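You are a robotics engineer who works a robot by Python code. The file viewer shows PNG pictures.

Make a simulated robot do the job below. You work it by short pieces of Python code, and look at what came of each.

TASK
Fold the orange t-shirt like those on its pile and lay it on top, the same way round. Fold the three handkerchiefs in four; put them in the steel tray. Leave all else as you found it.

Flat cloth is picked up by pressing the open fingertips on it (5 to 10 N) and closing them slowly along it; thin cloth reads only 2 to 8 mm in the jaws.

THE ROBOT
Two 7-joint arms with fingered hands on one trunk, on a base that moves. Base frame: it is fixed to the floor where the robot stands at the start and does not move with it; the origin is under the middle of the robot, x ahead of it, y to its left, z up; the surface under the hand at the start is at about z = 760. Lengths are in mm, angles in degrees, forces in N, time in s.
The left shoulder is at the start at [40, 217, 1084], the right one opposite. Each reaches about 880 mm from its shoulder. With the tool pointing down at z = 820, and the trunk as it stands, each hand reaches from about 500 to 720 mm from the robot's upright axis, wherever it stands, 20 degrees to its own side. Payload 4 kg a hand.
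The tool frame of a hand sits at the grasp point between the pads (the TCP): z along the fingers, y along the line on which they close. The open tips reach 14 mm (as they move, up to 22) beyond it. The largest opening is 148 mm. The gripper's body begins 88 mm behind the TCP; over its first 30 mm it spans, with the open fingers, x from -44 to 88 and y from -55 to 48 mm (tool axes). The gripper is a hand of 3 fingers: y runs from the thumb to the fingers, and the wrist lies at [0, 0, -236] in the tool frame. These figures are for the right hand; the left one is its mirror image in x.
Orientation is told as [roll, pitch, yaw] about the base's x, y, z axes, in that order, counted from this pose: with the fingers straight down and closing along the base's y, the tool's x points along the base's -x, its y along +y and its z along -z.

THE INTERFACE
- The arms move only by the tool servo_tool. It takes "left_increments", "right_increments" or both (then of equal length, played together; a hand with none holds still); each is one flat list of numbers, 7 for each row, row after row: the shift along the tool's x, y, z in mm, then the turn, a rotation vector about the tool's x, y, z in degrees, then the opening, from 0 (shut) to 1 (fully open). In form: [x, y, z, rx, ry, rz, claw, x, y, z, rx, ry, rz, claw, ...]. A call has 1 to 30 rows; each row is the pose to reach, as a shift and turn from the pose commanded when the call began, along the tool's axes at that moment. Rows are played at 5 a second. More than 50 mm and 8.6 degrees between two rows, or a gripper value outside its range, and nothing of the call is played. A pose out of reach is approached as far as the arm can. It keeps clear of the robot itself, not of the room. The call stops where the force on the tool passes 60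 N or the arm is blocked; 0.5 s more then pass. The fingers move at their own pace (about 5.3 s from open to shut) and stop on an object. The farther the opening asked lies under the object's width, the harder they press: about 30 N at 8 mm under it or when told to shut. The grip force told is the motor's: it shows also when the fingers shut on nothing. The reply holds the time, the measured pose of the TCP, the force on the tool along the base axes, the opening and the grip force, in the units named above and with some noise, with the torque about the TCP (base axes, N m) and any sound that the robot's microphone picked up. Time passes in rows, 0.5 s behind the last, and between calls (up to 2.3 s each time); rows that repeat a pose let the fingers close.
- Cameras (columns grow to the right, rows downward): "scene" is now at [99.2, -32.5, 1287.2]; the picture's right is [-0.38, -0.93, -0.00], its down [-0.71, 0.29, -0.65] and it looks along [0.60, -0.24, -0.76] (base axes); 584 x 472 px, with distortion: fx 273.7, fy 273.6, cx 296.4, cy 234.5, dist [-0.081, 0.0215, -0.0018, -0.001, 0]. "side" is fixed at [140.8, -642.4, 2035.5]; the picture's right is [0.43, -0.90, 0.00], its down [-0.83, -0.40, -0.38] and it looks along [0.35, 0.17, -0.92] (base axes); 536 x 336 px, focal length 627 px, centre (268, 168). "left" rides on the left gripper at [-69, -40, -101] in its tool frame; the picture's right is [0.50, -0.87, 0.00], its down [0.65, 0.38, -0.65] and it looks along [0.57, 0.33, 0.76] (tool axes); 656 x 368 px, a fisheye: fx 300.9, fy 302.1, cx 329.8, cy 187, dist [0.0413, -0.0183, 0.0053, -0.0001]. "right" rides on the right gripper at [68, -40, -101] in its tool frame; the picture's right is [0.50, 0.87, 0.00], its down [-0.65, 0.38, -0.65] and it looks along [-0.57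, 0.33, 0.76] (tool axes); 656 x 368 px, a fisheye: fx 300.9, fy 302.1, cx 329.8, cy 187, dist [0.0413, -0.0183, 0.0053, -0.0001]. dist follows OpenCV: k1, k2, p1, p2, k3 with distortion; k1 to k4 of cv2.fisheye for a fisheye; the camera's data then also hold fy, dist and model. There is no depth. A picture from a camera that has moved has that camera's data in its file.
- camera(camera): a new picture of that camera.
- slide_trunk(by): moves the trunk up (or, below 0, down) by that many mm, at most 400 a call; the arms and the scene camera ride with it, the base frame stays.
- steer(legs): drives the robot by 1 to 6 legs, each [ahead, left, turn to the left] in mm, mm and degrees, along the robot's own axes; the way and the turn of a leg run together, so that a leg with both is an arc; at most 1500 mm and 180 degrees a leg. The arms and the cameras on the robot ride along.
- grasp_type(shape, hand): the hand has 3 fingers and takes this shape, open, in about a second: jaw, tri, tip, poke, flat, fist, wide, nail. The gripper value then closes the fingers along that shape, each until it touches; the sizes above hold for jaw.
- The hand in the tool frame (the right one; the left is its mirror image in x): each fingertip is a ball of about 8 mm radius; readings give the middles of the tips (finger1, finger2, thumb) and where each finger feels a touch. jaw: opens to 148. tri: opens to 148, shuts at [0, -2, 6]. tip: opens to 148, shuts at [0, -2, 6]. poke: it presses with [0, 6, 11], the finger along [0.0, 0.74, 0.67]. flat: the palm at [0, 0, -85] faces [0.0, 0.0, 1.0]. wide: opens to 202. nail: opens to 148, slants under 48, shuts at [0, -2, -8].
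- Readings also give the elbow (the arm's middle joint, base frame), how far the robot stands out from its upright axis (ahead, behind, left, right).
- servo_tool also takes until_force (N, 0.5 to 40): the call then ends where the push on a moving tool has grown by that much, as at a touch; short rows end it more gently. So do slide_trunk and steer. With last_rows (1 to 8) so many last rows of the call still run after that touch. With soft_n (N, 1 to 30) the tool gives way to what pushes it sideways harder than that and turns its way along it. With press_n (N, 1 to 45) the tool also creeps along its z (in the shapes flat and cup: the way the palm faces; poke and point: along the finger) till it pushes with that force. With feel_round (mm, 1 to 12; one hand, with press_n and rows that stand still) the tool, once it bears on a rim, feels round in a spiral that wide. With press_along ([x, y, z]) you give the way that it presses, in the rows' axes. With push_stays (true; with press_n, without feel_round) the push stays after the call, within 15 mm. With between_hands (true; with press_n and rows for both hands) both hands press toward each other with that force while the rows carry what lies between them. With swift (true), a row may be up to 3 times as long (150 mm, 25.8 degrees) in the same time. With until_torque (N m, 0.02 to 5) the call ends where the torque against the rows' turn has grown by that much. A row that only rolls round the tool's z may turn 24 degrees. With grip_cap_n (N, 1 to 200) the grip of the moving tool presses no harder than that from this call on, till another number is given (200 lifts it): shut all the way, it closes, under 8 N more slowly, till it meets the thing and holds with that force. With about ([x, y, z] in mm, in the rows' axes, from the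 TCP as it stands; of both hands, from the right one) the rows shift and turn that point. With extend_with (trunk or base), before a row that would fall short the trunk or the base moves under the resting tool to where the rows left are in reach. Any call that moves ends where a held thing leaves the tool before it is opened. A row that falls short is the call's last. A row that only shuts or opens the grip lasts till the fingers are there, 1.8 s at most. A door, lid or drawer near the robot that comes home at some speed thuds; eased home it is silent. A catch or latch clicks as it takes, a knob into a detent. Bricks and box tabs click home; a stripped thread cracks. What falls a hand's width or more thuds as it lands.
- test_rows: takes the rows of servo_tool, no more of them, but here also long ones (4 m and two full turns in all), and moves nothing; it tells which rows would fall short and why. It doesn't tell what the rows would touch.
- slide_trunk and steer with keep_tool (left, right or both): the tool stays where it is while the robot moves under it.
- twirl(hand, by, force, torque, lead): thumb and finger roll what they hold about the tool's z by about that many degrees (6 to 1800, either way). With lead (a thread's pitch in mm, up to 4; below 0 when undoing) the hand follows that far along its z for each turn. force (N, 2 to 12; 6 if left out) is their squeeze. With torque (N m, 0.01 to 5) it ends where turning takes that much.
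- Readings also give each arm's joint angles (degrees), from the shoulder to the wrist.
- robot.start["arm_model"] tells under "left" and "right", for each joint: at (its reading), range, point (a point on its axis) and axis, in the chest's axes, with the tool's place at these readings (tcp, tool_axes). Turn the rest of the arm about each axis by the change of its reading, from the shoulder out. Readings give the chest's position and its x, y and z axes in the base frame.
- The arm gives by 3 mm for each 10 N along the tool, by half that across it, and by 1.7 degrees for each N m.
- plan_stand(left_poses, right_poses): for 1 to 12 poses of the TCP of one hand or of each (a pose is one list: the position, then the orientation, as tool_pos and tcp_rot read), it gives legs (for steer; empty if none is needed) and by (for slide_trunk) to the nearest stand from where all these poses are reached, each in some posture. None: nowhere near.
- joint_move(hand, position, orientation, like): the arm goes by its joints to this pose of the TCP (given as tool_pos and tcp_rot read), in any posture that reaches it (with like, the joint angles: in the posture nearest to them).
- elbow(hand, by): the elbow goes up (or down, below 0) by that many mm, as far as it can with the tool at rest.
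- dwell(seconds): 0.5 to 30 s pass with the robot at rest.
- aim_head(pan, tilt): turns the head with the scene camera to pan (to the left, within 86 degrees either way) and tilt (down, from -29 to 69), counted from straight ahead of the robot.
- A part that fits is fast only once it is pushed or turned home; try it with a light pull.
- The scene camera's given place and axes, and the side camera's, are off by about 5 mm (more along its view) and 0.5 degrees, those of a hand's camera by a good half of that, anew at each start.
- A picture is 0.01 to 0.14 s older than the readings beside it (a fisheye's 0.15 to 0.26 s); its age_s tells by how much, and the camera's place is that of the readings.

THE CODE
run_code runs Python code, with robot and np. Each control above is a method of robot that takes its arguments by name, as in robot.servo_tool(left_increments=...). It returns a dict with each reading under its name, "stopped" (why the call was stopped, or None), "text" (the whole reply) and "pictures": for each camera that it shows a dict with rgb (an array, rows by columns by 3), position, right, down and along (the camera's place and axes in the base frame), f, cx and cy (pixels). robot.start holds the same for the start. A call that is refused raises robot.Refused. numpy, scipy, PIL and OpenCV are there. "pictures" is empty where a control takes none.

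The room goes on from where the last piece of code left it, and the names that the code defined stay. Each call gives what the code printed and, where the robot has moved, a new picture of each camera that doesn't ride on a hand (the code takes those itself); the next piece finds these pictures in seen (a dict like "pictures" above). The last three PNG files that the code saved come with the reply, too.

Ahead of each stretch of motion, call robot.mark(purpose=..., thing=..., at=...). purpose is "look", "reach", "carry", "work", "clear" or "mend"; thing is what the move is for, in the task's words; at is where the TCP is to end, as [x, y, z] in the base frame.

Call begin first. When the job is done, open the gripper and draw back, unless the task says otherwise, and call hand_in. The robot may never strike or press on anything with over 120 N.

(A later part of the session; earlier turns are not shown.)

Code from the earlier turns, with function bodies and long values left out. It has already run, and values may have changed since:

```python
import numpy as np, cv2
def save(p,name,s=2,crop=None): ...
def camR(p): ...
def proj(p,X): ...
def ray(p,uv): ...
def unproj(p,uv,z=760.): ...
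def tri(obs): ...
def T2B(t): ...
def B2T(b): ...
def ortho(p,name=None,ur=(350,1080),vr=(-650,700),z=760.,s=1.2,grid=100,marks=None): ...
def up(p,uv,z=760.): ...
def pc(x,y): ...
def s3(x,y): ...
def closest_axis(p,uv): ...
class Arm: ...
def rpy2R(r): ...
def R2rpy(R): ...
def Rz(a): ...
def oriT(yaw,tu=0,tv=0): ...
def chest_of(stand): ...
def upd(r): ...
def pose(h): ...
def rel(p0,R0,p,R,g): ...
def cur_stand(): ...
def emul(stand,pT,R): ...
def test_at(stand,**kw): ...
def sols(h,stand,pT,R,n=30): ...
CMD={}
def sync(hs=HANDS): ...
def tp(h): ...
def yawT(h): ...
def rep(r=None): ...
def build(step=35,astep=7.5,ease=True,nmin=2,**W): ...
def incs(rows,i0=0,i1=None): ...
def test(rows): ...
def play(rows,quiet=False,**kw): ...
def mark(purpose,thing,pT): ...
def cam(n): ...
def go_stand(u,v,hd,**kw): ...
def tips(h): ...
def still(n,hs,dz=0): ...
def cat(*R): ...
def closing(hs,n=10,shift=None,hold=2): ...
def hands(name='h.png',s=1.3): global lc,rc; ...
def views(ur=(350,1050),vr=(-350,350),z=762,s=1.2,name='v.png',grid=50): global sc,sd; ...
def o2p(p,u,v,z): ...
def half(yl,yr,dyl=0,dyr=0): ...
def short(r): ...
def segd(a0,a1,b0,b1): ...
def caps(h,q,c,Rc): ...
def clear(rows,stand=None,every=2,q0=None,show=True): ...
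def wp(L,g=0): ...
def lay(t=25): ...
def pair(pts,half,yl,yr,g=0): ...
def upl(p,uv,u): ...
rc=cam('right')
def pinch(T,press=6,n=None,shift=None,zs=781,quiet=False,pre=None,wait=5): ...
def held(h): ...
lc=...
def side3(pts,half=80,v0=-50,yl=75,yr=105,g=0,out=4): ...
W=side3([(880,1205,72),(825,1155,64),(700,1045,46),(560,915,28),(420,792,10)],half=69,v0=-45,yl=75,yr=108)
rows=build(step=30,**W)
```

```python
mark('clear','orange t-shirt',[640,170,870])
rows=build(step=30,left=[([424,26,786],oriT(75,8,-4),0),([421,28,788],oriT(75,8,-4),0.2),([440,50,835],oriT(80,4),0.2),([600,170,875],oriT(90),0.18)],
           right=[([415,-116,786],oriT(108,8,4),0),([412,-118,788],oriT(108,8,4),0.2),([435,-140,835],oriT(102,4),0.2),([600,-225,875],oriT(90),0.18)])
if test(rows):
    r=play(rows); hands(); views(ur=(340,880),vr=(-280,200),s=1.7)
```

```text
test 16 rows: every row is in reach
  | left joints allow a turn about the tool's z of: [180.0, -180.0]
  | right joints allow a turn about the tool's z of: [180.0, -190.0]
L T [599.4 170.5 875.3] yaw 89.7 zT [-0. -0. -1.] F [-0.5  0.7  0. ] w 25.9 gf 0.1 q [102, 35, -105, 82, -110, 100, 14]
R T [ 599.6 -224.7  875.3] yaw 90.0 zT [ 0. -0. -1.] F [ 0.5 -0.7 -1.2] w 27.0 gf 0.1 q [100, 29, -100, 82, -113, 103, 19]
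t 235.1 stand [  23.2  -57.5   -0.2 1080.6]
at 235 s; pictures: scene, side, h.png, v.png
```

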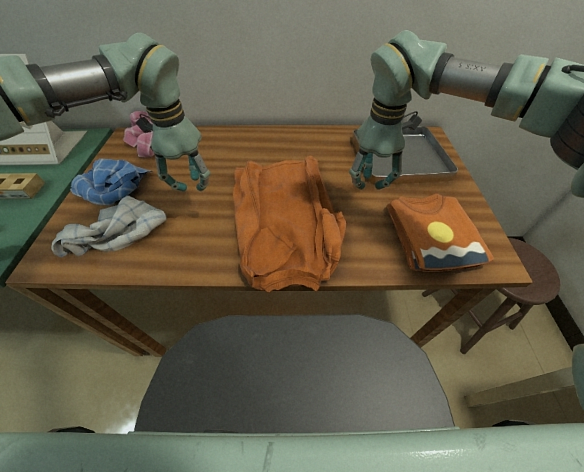

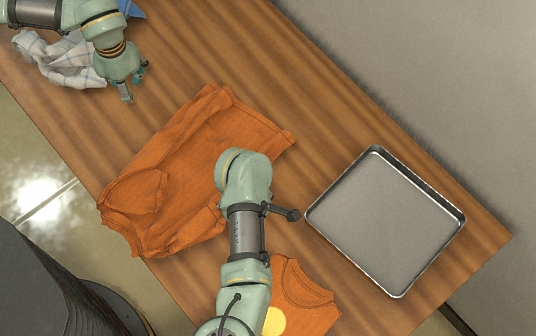

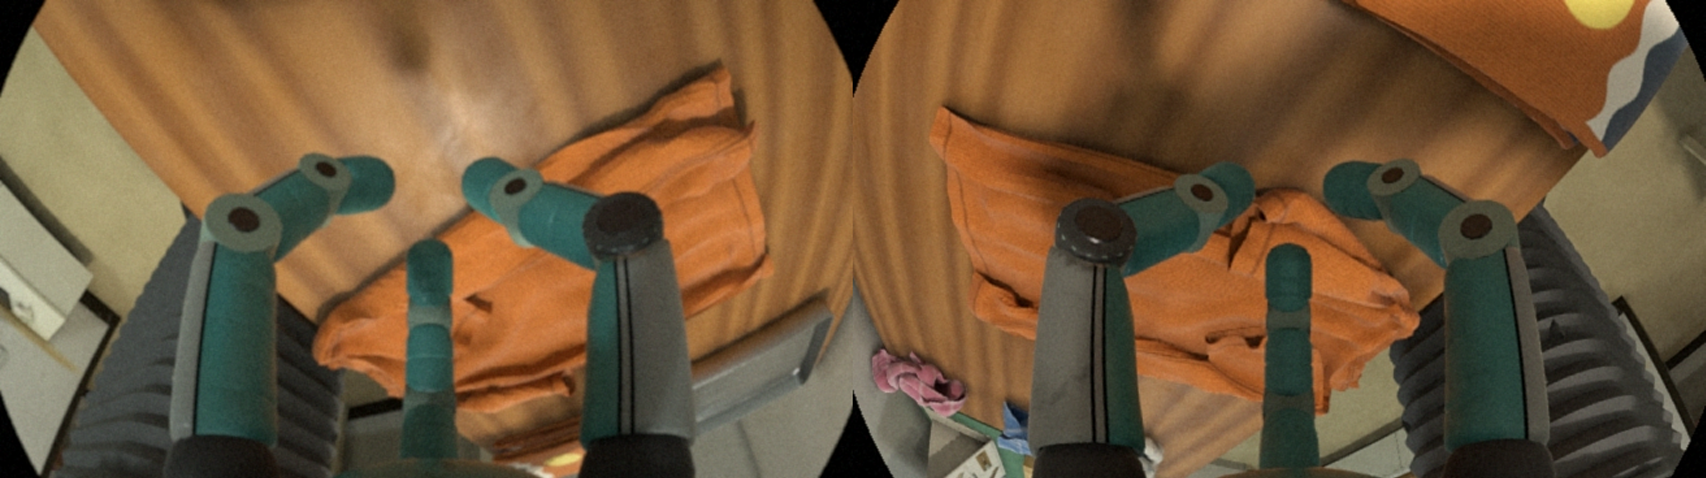

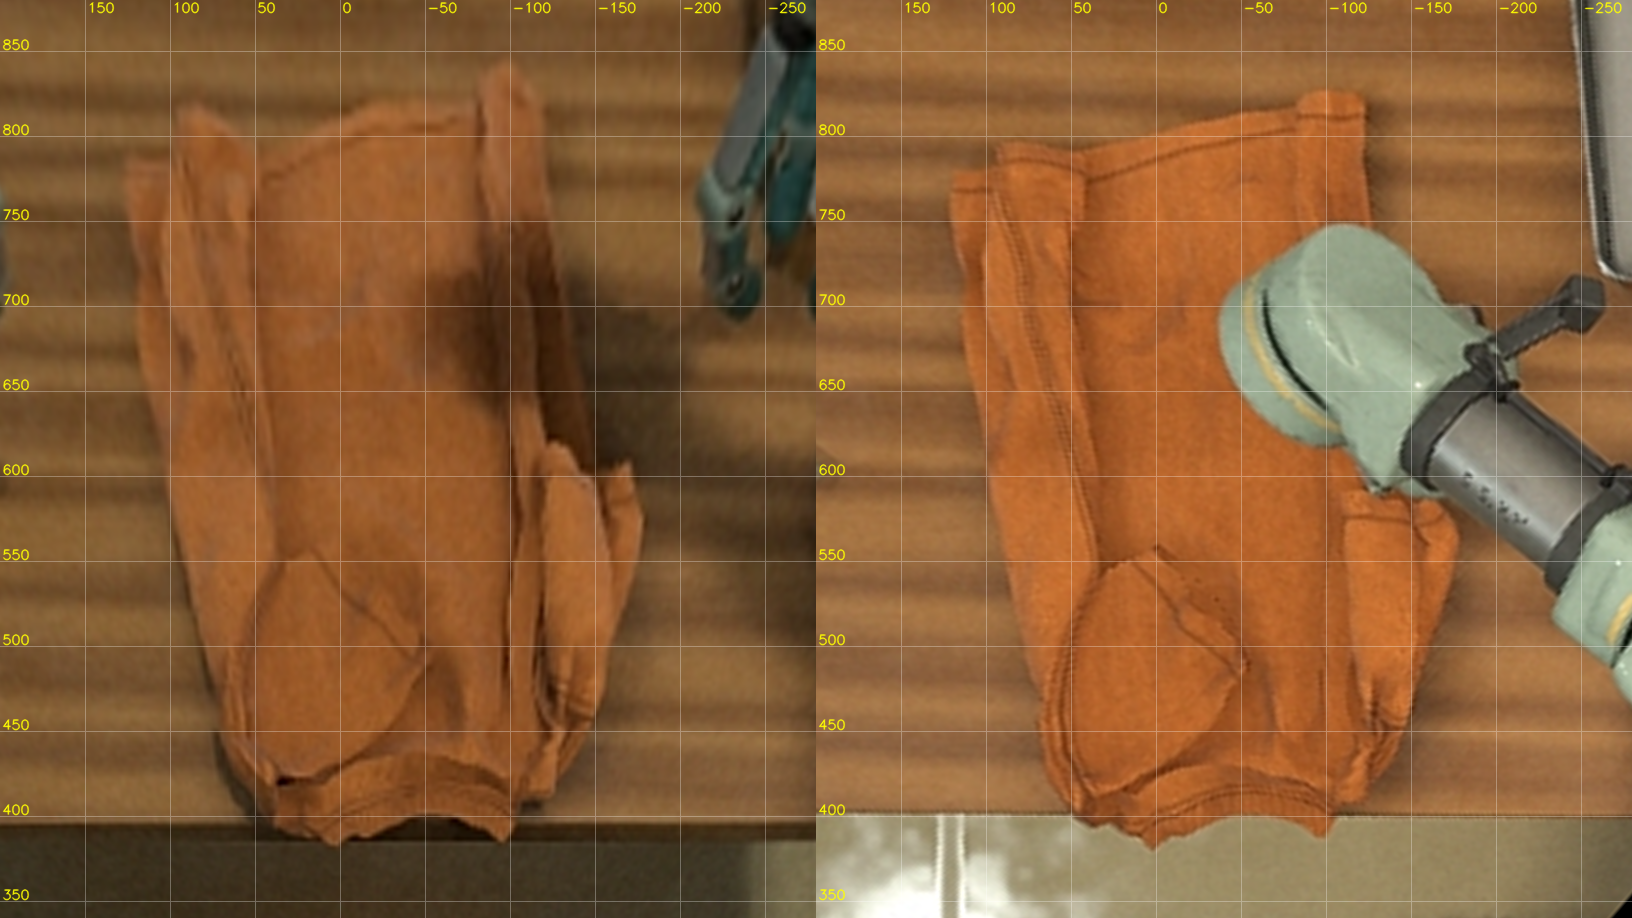

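```python
mark('reach','orange t-shirt',[775,80,786])
go_stand(132,-50,0)
rows=build(step=28,left=[([773,80,825],oriT(90),0.17)],right=[([560,-90,850],oriT(90),0.22),([497,-5,808],oriT(90),0.22)])
clear(rows)
if test(rows):
    r=play(rows); hands()
    a=ortho(lc,None,ur=(700,840),vr=(0,160),z=785,s=4,grid=25,marks=tips('left'))
    b=ortho(rc,None,ur=(430,570),vr=(-80,80),z=768,s=4,grid=25,marks=tips('right'))
    save(np.hstack([a,b]),'a.png',1)
```

```text
L T [707.6 180.7 874.9] yaw 90.4 zT [-0.01 -0.   -1.  ] F [0.3 0.1 0.3] w 25.9 gf 0.2 q [102, 35, -105, 82, -110, 100, 14]
R T [ 709.3 -214.3  875.5] yaw 90.2 zT [ 0.  0. -1.] F [ 0.1 -0.1 -0.4] w 27.0 gf 0.0 q [100, 29, -100, 82, -113, 103, 19]
t 237.2 stand [ 137.8  -48.2    0.  1080.6]
Traceback (most recent call last):
  File "code66", line 4, in <module>
    rows=build(step=28,left=[([773,80,825],oriT(90),0.17)],right=[([560,-90,850],oriT(90),0.22),([497,-5,808],oriT(90),0.22)])
ValueError: Expected number of rotations to be equal to number of timestamps given, got 2 rotations and 3 timestamps.
at 237 s; pictures: scene, side
```

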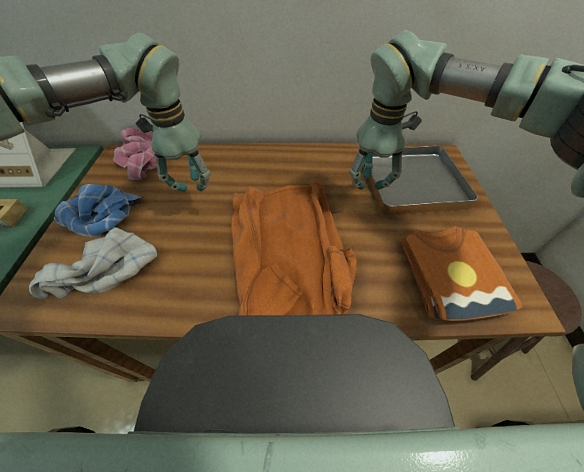

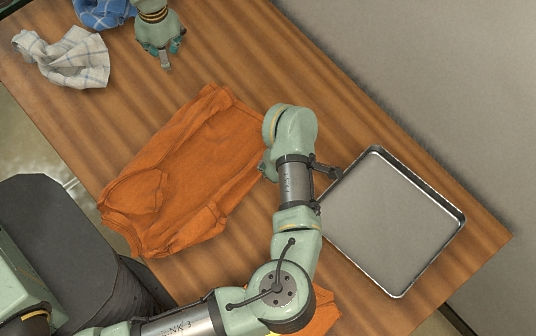

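```python
rows=build(step=28,left=[([755,110,850],oriT(90),0.17),([773,80,822],oriT(90),0.17)],right=[([560,-70,850],oriT(90),0.22),([497,-5,808],oriT(90),0.22)])
clear(rows)
if test(rows):
    r=play(rows); hands()
    a=ortho(lc,None,ur=(700,840),vr=(0,160),z=785,s=4,grid=25,marks=tips('left'))
    b=ortho(rc,None,ur=(430,570),vr=(-80,80),z=768,s=4,grid=25,marks=tips('right'))
    save(np.hstack([a,b]),'a.png',1)
```

```text
clearance (104, 13, 'up', 'wrist') ik err 0.2 {'left': [93, 13, -104, 53, -109, 97, 9], 'right': [89, 8, -96, 113, -126, 103, 74]}
test 14 rows: every row is in reach
  | left joints allow a turn about the tool's z of: [180.0, -170.0]
  | right joints allow a turn about the tool's z of: [120.0, -260.0]
L T [773.6  80.2 822.1] yaw 89.9 zT [-0. -0. -1.] F [-0.7  0.  -0.1] w 24.4 gf 0.1 q [94, 14, -104, 56, -109, 97, 10]
R T [497.2  -5.2 807.6] yaw 90.2 zT [ 0. -0. -1.] F [ 1.1 -1.2 -0.7] w 31.4 gf 0.0 q [89, 7, -96, 114, -126, 103, 75]
t 240.5 stand [ 137.7  -48.2    0.  1080.6]
at 241 s; pictures: scene, side, h.png, a.png
```

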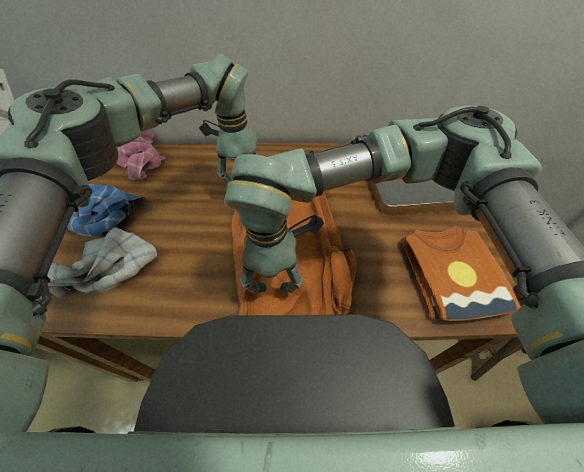

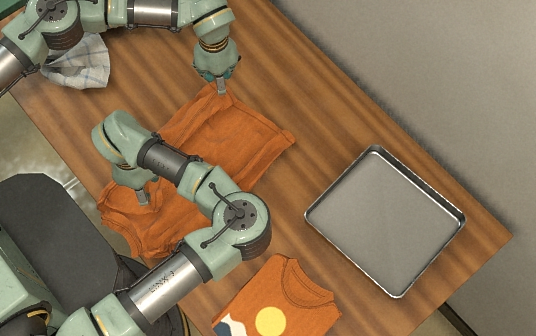

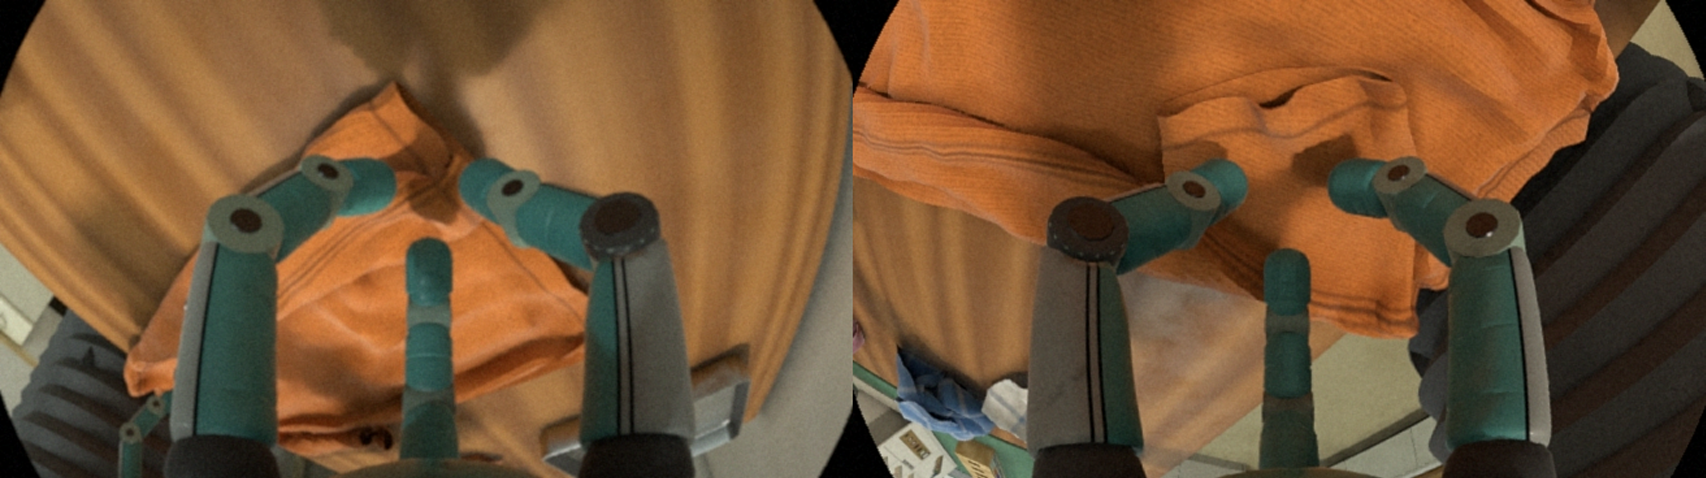

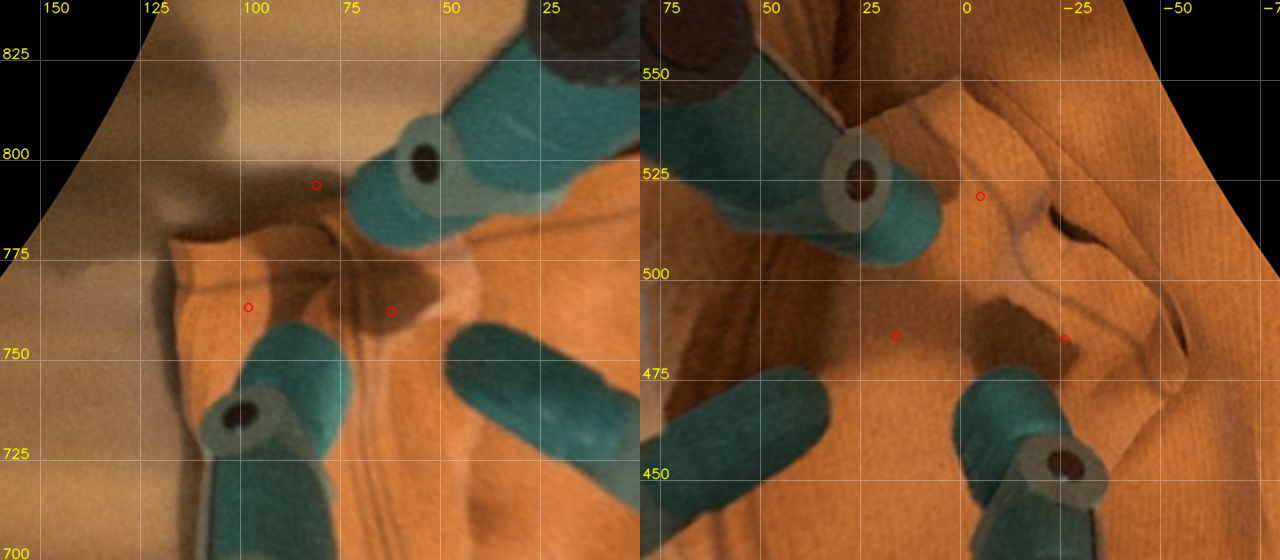

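```python
mark('work','orange t-shirt',[780,30,795])
r=play(build(step=16,left=[([773,76,790],oriT(90),0.17)],right=[([497,-5,783],oriT(90),0.22)]),quiet=True)
r=play(closing(['left'],5,hold=1),quiet=True); print('left held',held('left'))
r=play(build(step=14,left=[([777,55,803],oriT(90),0),([781,30,795],oriT(90),0)]),quiet=True)
mark('work','orange t-shirt',[502,-48,778])
p0,R0=CMD['right']; d=T2B([5,-43,0])
rows={'right':[(p0+[0,0,-2],R0,0.22)]*3+[(p0+[0,0,-2]+d*s,R0,0.22) for s in (.1,.28,.46,.64,.82,1,1)]}
r=play(rows,press_n=2); hands(); views(ur=(340,880),vr=(-280,200),s=1.7)
```

```text
left held True
  | right joints allow a turn about the tool's z of: [130.0, -260.0]
L T [782.   29.2 794.8] yaw 89.9 zT [-0. -0. -1.] F [-0.9  0.4  0.4] w 15.8 gf 30.1 q [90, 6, -104, 45, -108, 96, 9]
R T [502.  -47.8 778.7] yaw 90.2 zT [ 0.  0. -1.] F [0.9 0.  1.9] w 32.2 gf 0.0 q [86, 14, -99, 118, -129, 100, 74]
t 247.8 stand [ 137.7  -48.2    0.  1080.6]
at 248 s; pictures: scene, side, h.png, v.png
```

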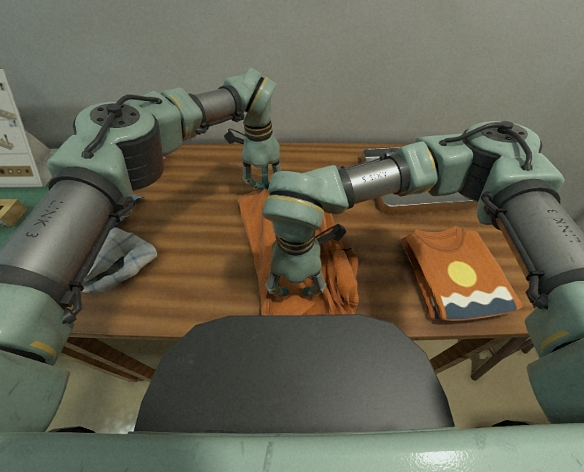

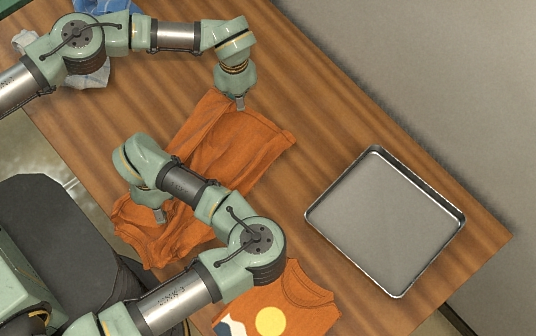

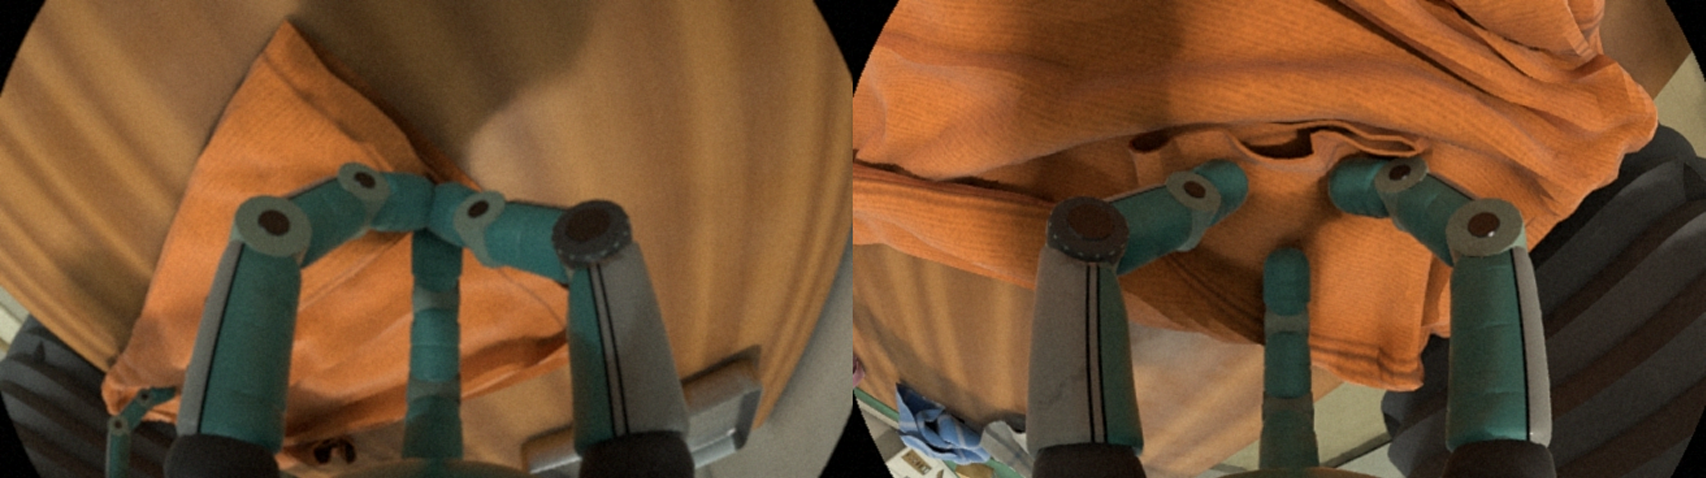

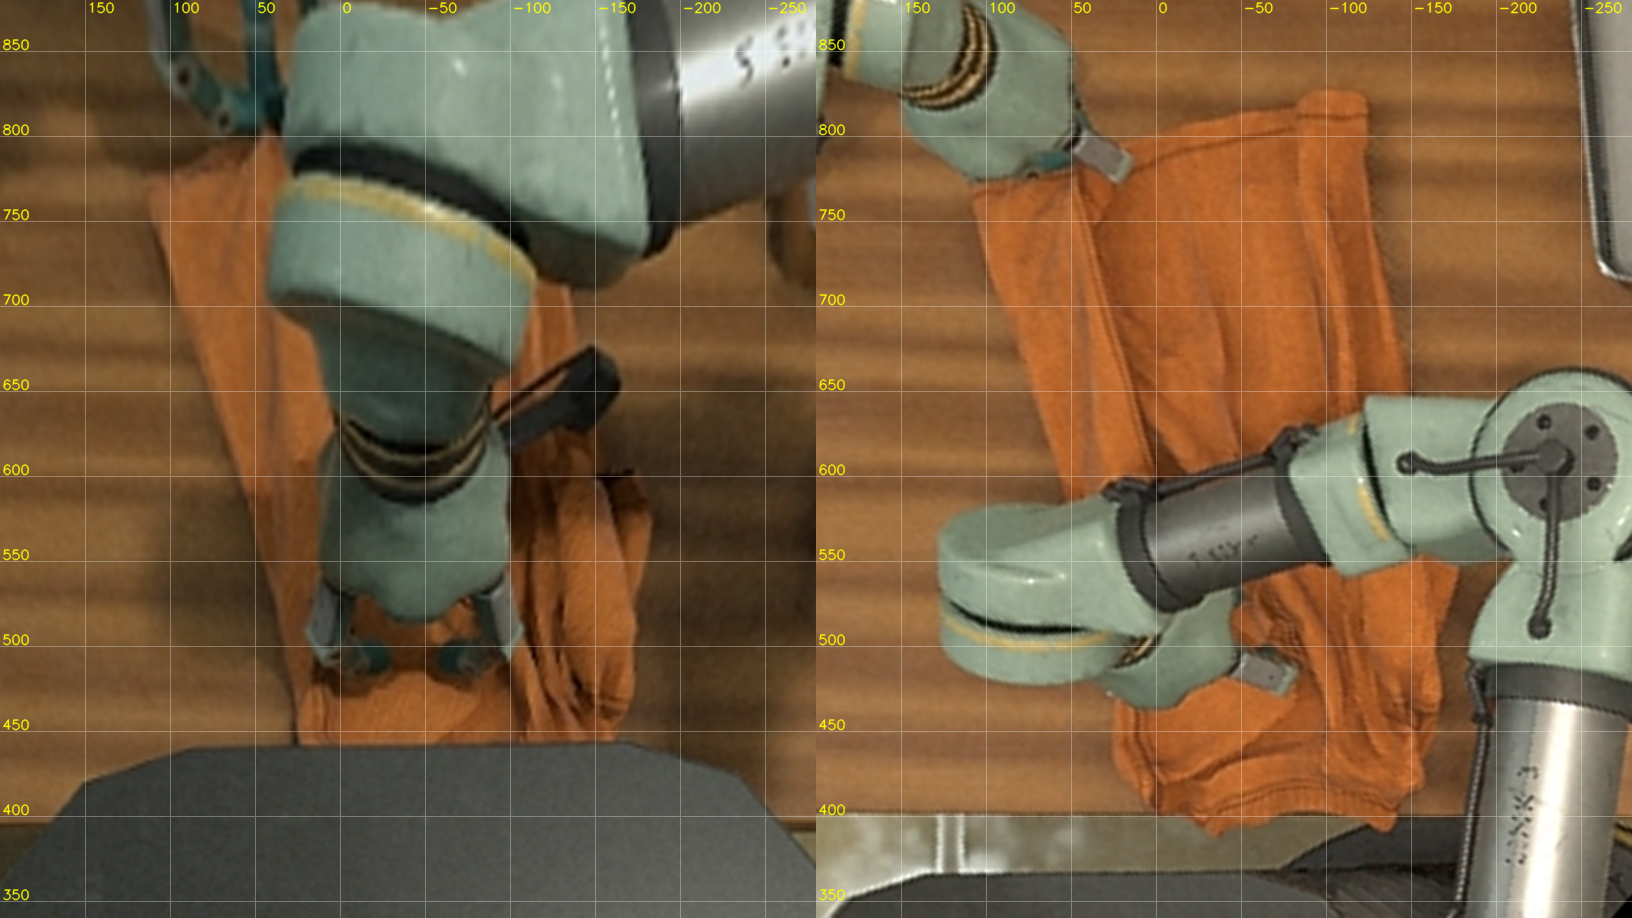

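```python
mark('mend','orange t-shirt',[497,-2,778])
p0,R0=CMD['right']; d=T2B([-5,46,0])
rows={'right':[(p0+[0,0,-1]+d*s,R0,0.22) for s in (0,.1,.28,.46,.64,.82,1,1)]}
r=play(rows,press_n=2,quiet=True)
r=play(build(step=16,right=[([500,-4,797],oriT(80),0.19),([508,-14,803],oriT(67),0.16)]))
hands(); 
ortho(rc,'a.png',ur=(430,590),vr=(-100,80),z=768,s=4,grid=25,marks=tips('right')); views(ur=(340,880),vr=(-280,200),s=1.5)
```

```text
| right joints allow a turn about the tool's z of: [100.0, -280.0]
L T [782.1  29.3 794.8] yaw 89.9 zT [-0. -0. -1.] F [-1.   0.5  0.6] w 15.8 gf 30.6 q [90, 6, -104, 45, -108, 96, 10]
R T [508.2 -13.2 802.4] yaw 66.8 zT [-0. -0. -1.] F [ 0.6 -0.1 -1. ] w 24.1 gf 0.0 q [86, 9, -93, 113, -129, 107, 93]
t 251.8 stand [ 137.7  -48.2    0.  1080.6]
at 252 s; pictures: scene, side, h.png, a.png, v.png
```

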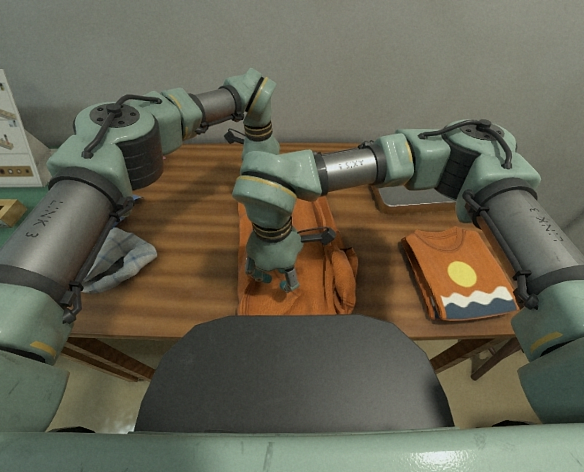

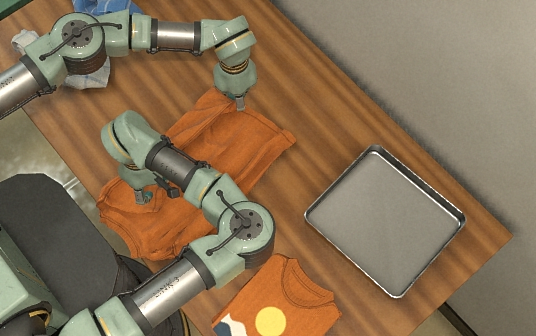

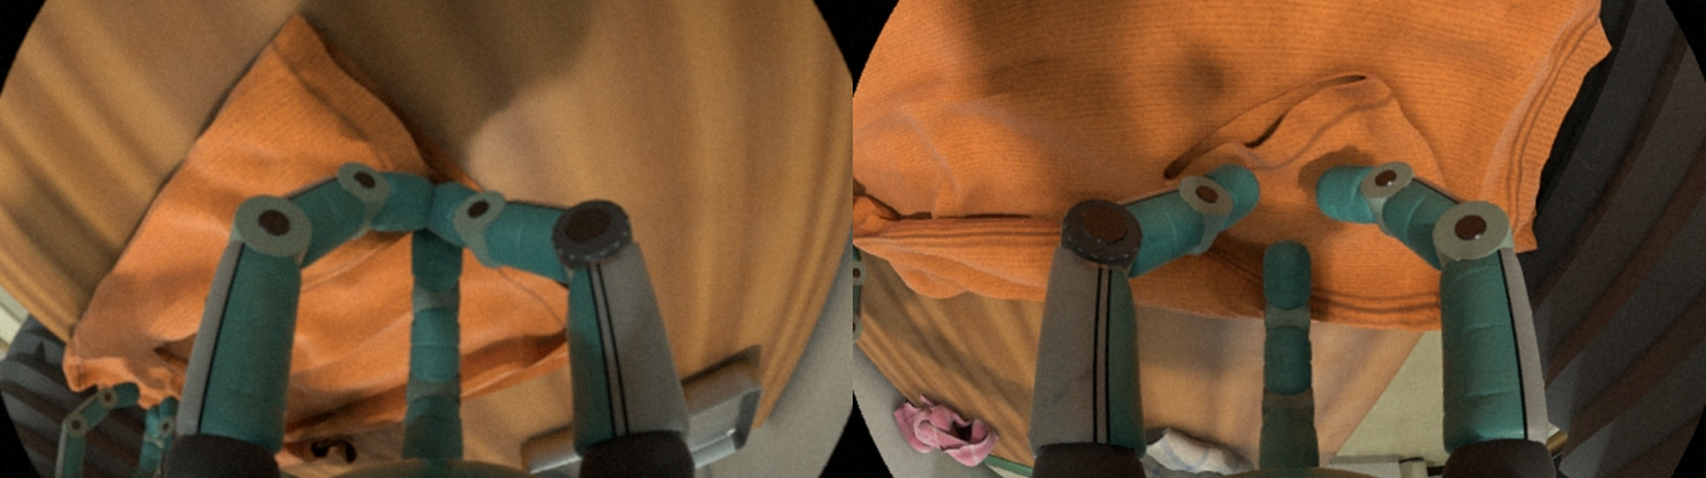

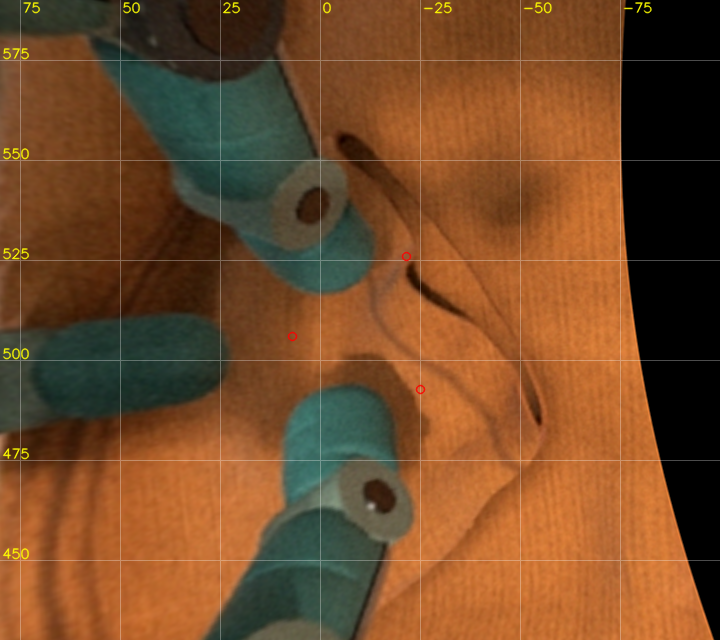

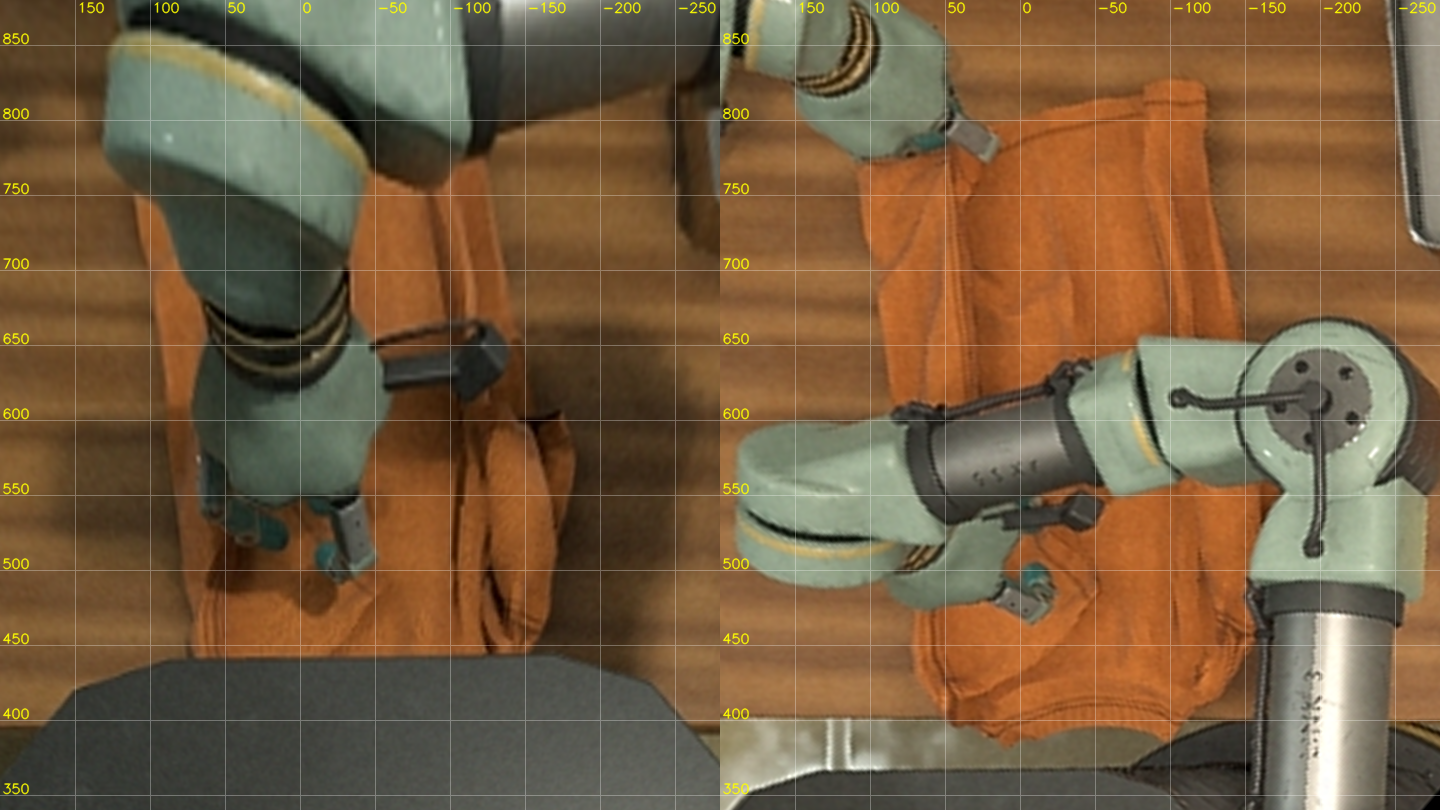

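```python
r=pinch({'right':(510,-17,67,783)},press=2.5,wait=3)
mark('work','orange t-shirt',[510,-34,790])
r=play(build(step=12,right=[([510,-12,812],oriT(67),0),([510,-36,790],oriT(67),0)])); hands(); views(ur=(340,880),vr=(-280,200),s=1.5)
```

```text
| left_mean force: [-0.72, 0.88, 0.73]
  | right_mean force: [0.53, -1.05, 2.13]
  | right joints allow a turn about the tool's z of: [100.0, -280.0]
L T [782.   29.1 794.8] yaw 89.9 zT [-0. -0. -1.] F [-0.9  0.6  0.8] w 15.8 gf 30.3 q [90, 6, -104, 45, -108, 96, 9]
R T [510.1 -16.1 775.3] yaw 66.8 zT [-0. -0. -1.] F [ 1.4 -1.2  2.2] w 15.1 gf 29.7 q [83, 9, -95, 112, -132, 105, 94]
t 256.4 stand [ 137.7  -48.2    0.  1080.6]
  | right joints allow a turn about the tool's z of: [100.0, -280.0]
L T [782.1  29.2 794.8] yaw 89.9 zT [-0. -0. -1.] F [-1.1  0.6  0.6] w 15.8 gf 30.2 q [90, 6, -104, 45, -108, 96, 10]
R T [509.8 -36.  789.5] yaw 66.8 zT [-0. -0. -1.] F [ 0.9 -0.5 -0.4] w 15.0 gf 29.9 q [85, 13, -94, 115, -130, 106, 93]
t 258.5 stand [ 137.7  -48.2    0.  1080.6]
at 260 s; pictures: scene, side, h.png, v.png
```

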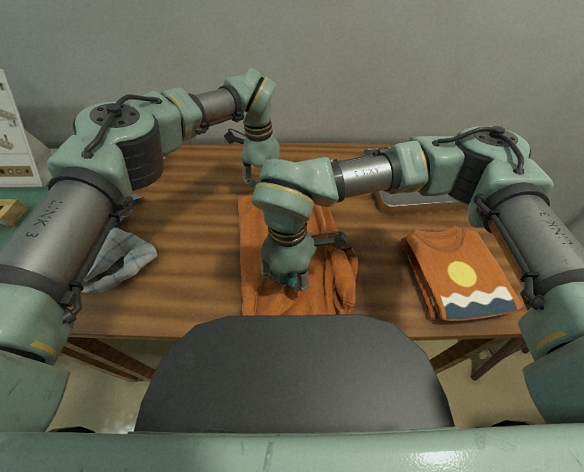

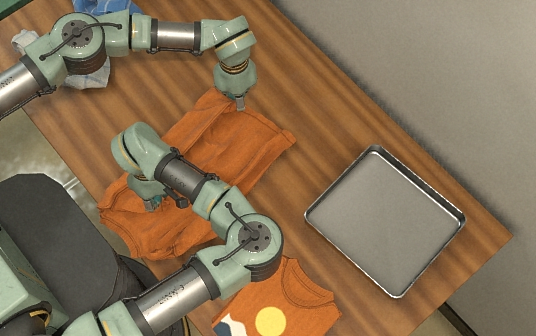

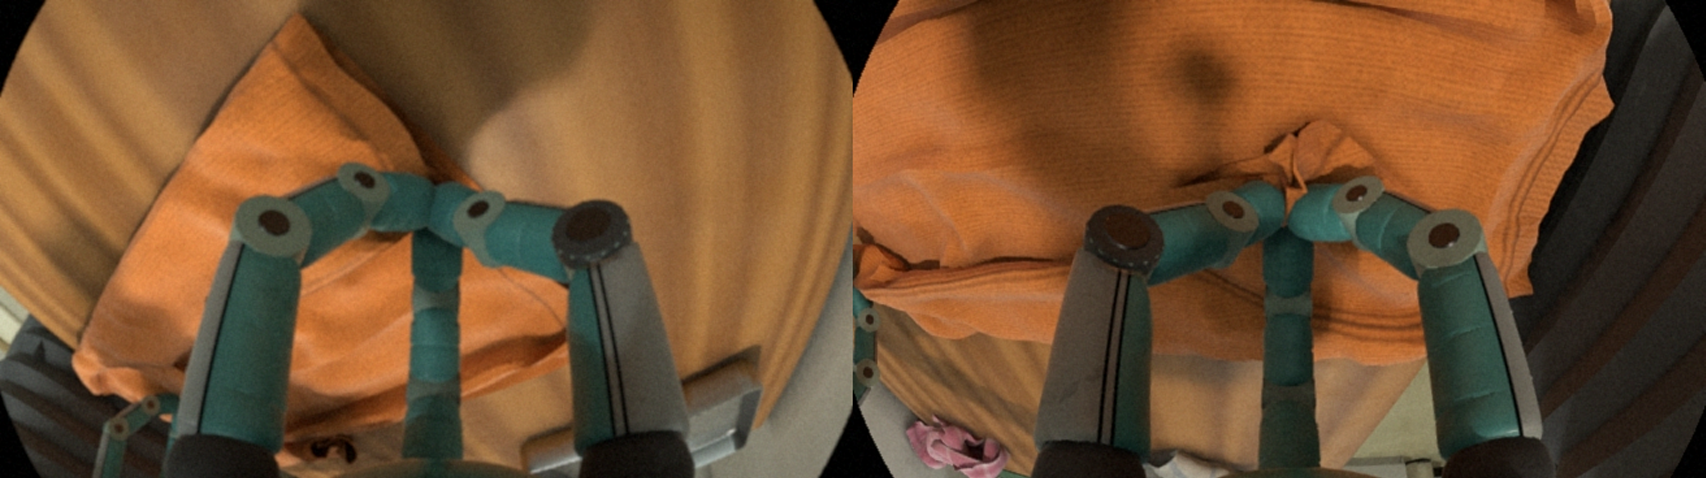

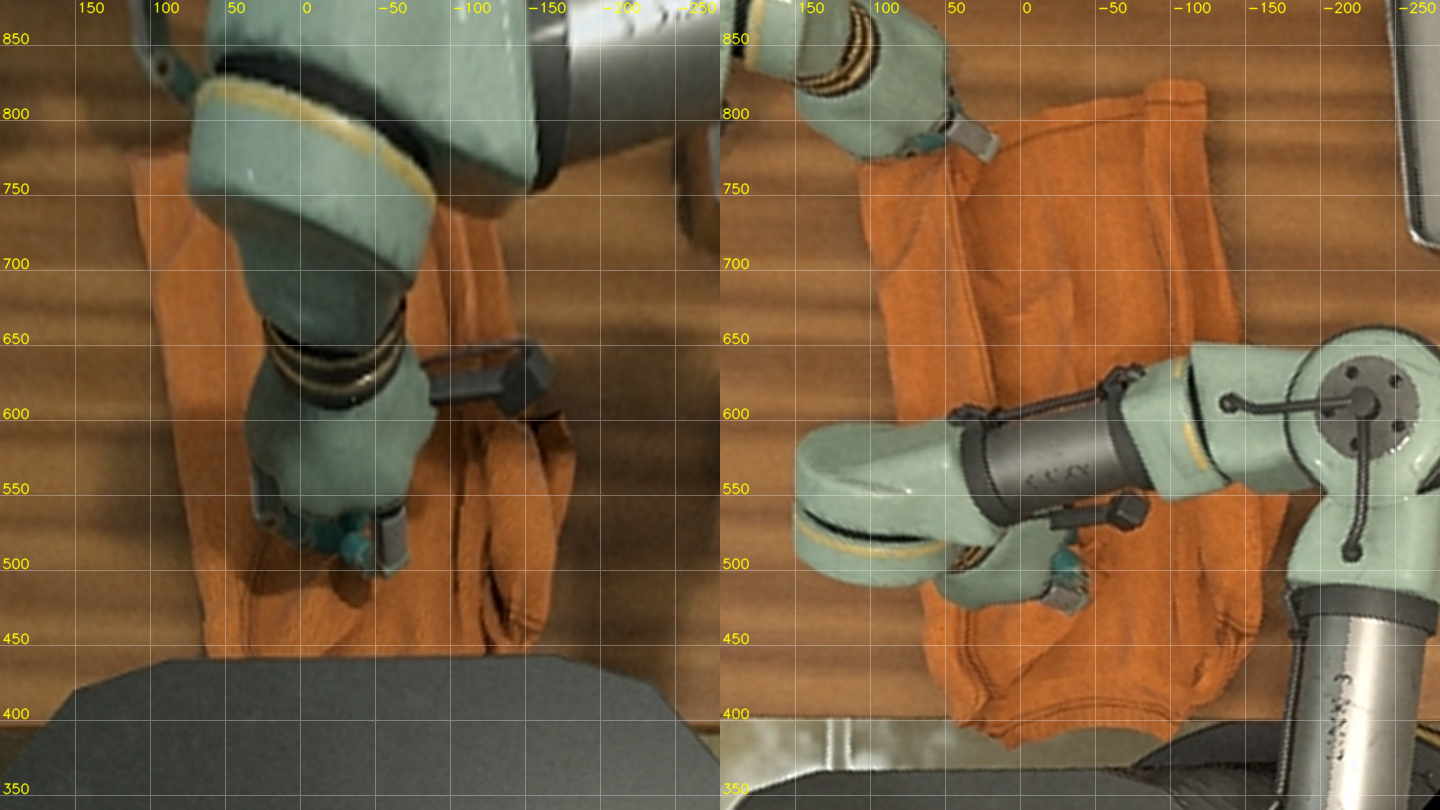

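```python
mark('reach','orange t-shirt',[590,-140,830])
rows=build(step=22,right=[([510,-52,786],oriT(67),0),([510,-56,789],oriT(67),0.15),([520,-70,822],oriT(70),0.18),([592,-140,835],oriT(90),0.18)])
r=play(rows); rc=cam('right'); save(rc,'a.png',2.2)
ortho(rc,'b.png',ur=(400,680),vr=(-230,-20),z=778,s=3.5,grid=25,marks=tips('right')); views(ur=(340,880),vr=(-280,200),s=1.5)
```

```text
| right joints allow a turn about the tool's z of: [150.0, -230.0]
L T [782.   28.7 794.8] yaw 89.9 zT [-0. -0. -1.] F [-1.1  0.6  1. ] w 15.8 gf 29.5 q [90, 6, -104, 45, -108, 96, 10]
R T [ 592.  -141.4  834.8] yaw 90.1 zT [-0.    0.01 -1.  ] F [ 0.2 -0.5 -1.2] w 26.2 gf 0.0 q [94, 28, -97, 110, -119, 100, 50]
t 264.0 stand [ 137.7  -48.2    0.  1080.6]
at 264 s; pictures: scene, side, a.png, b.png, v.png
```

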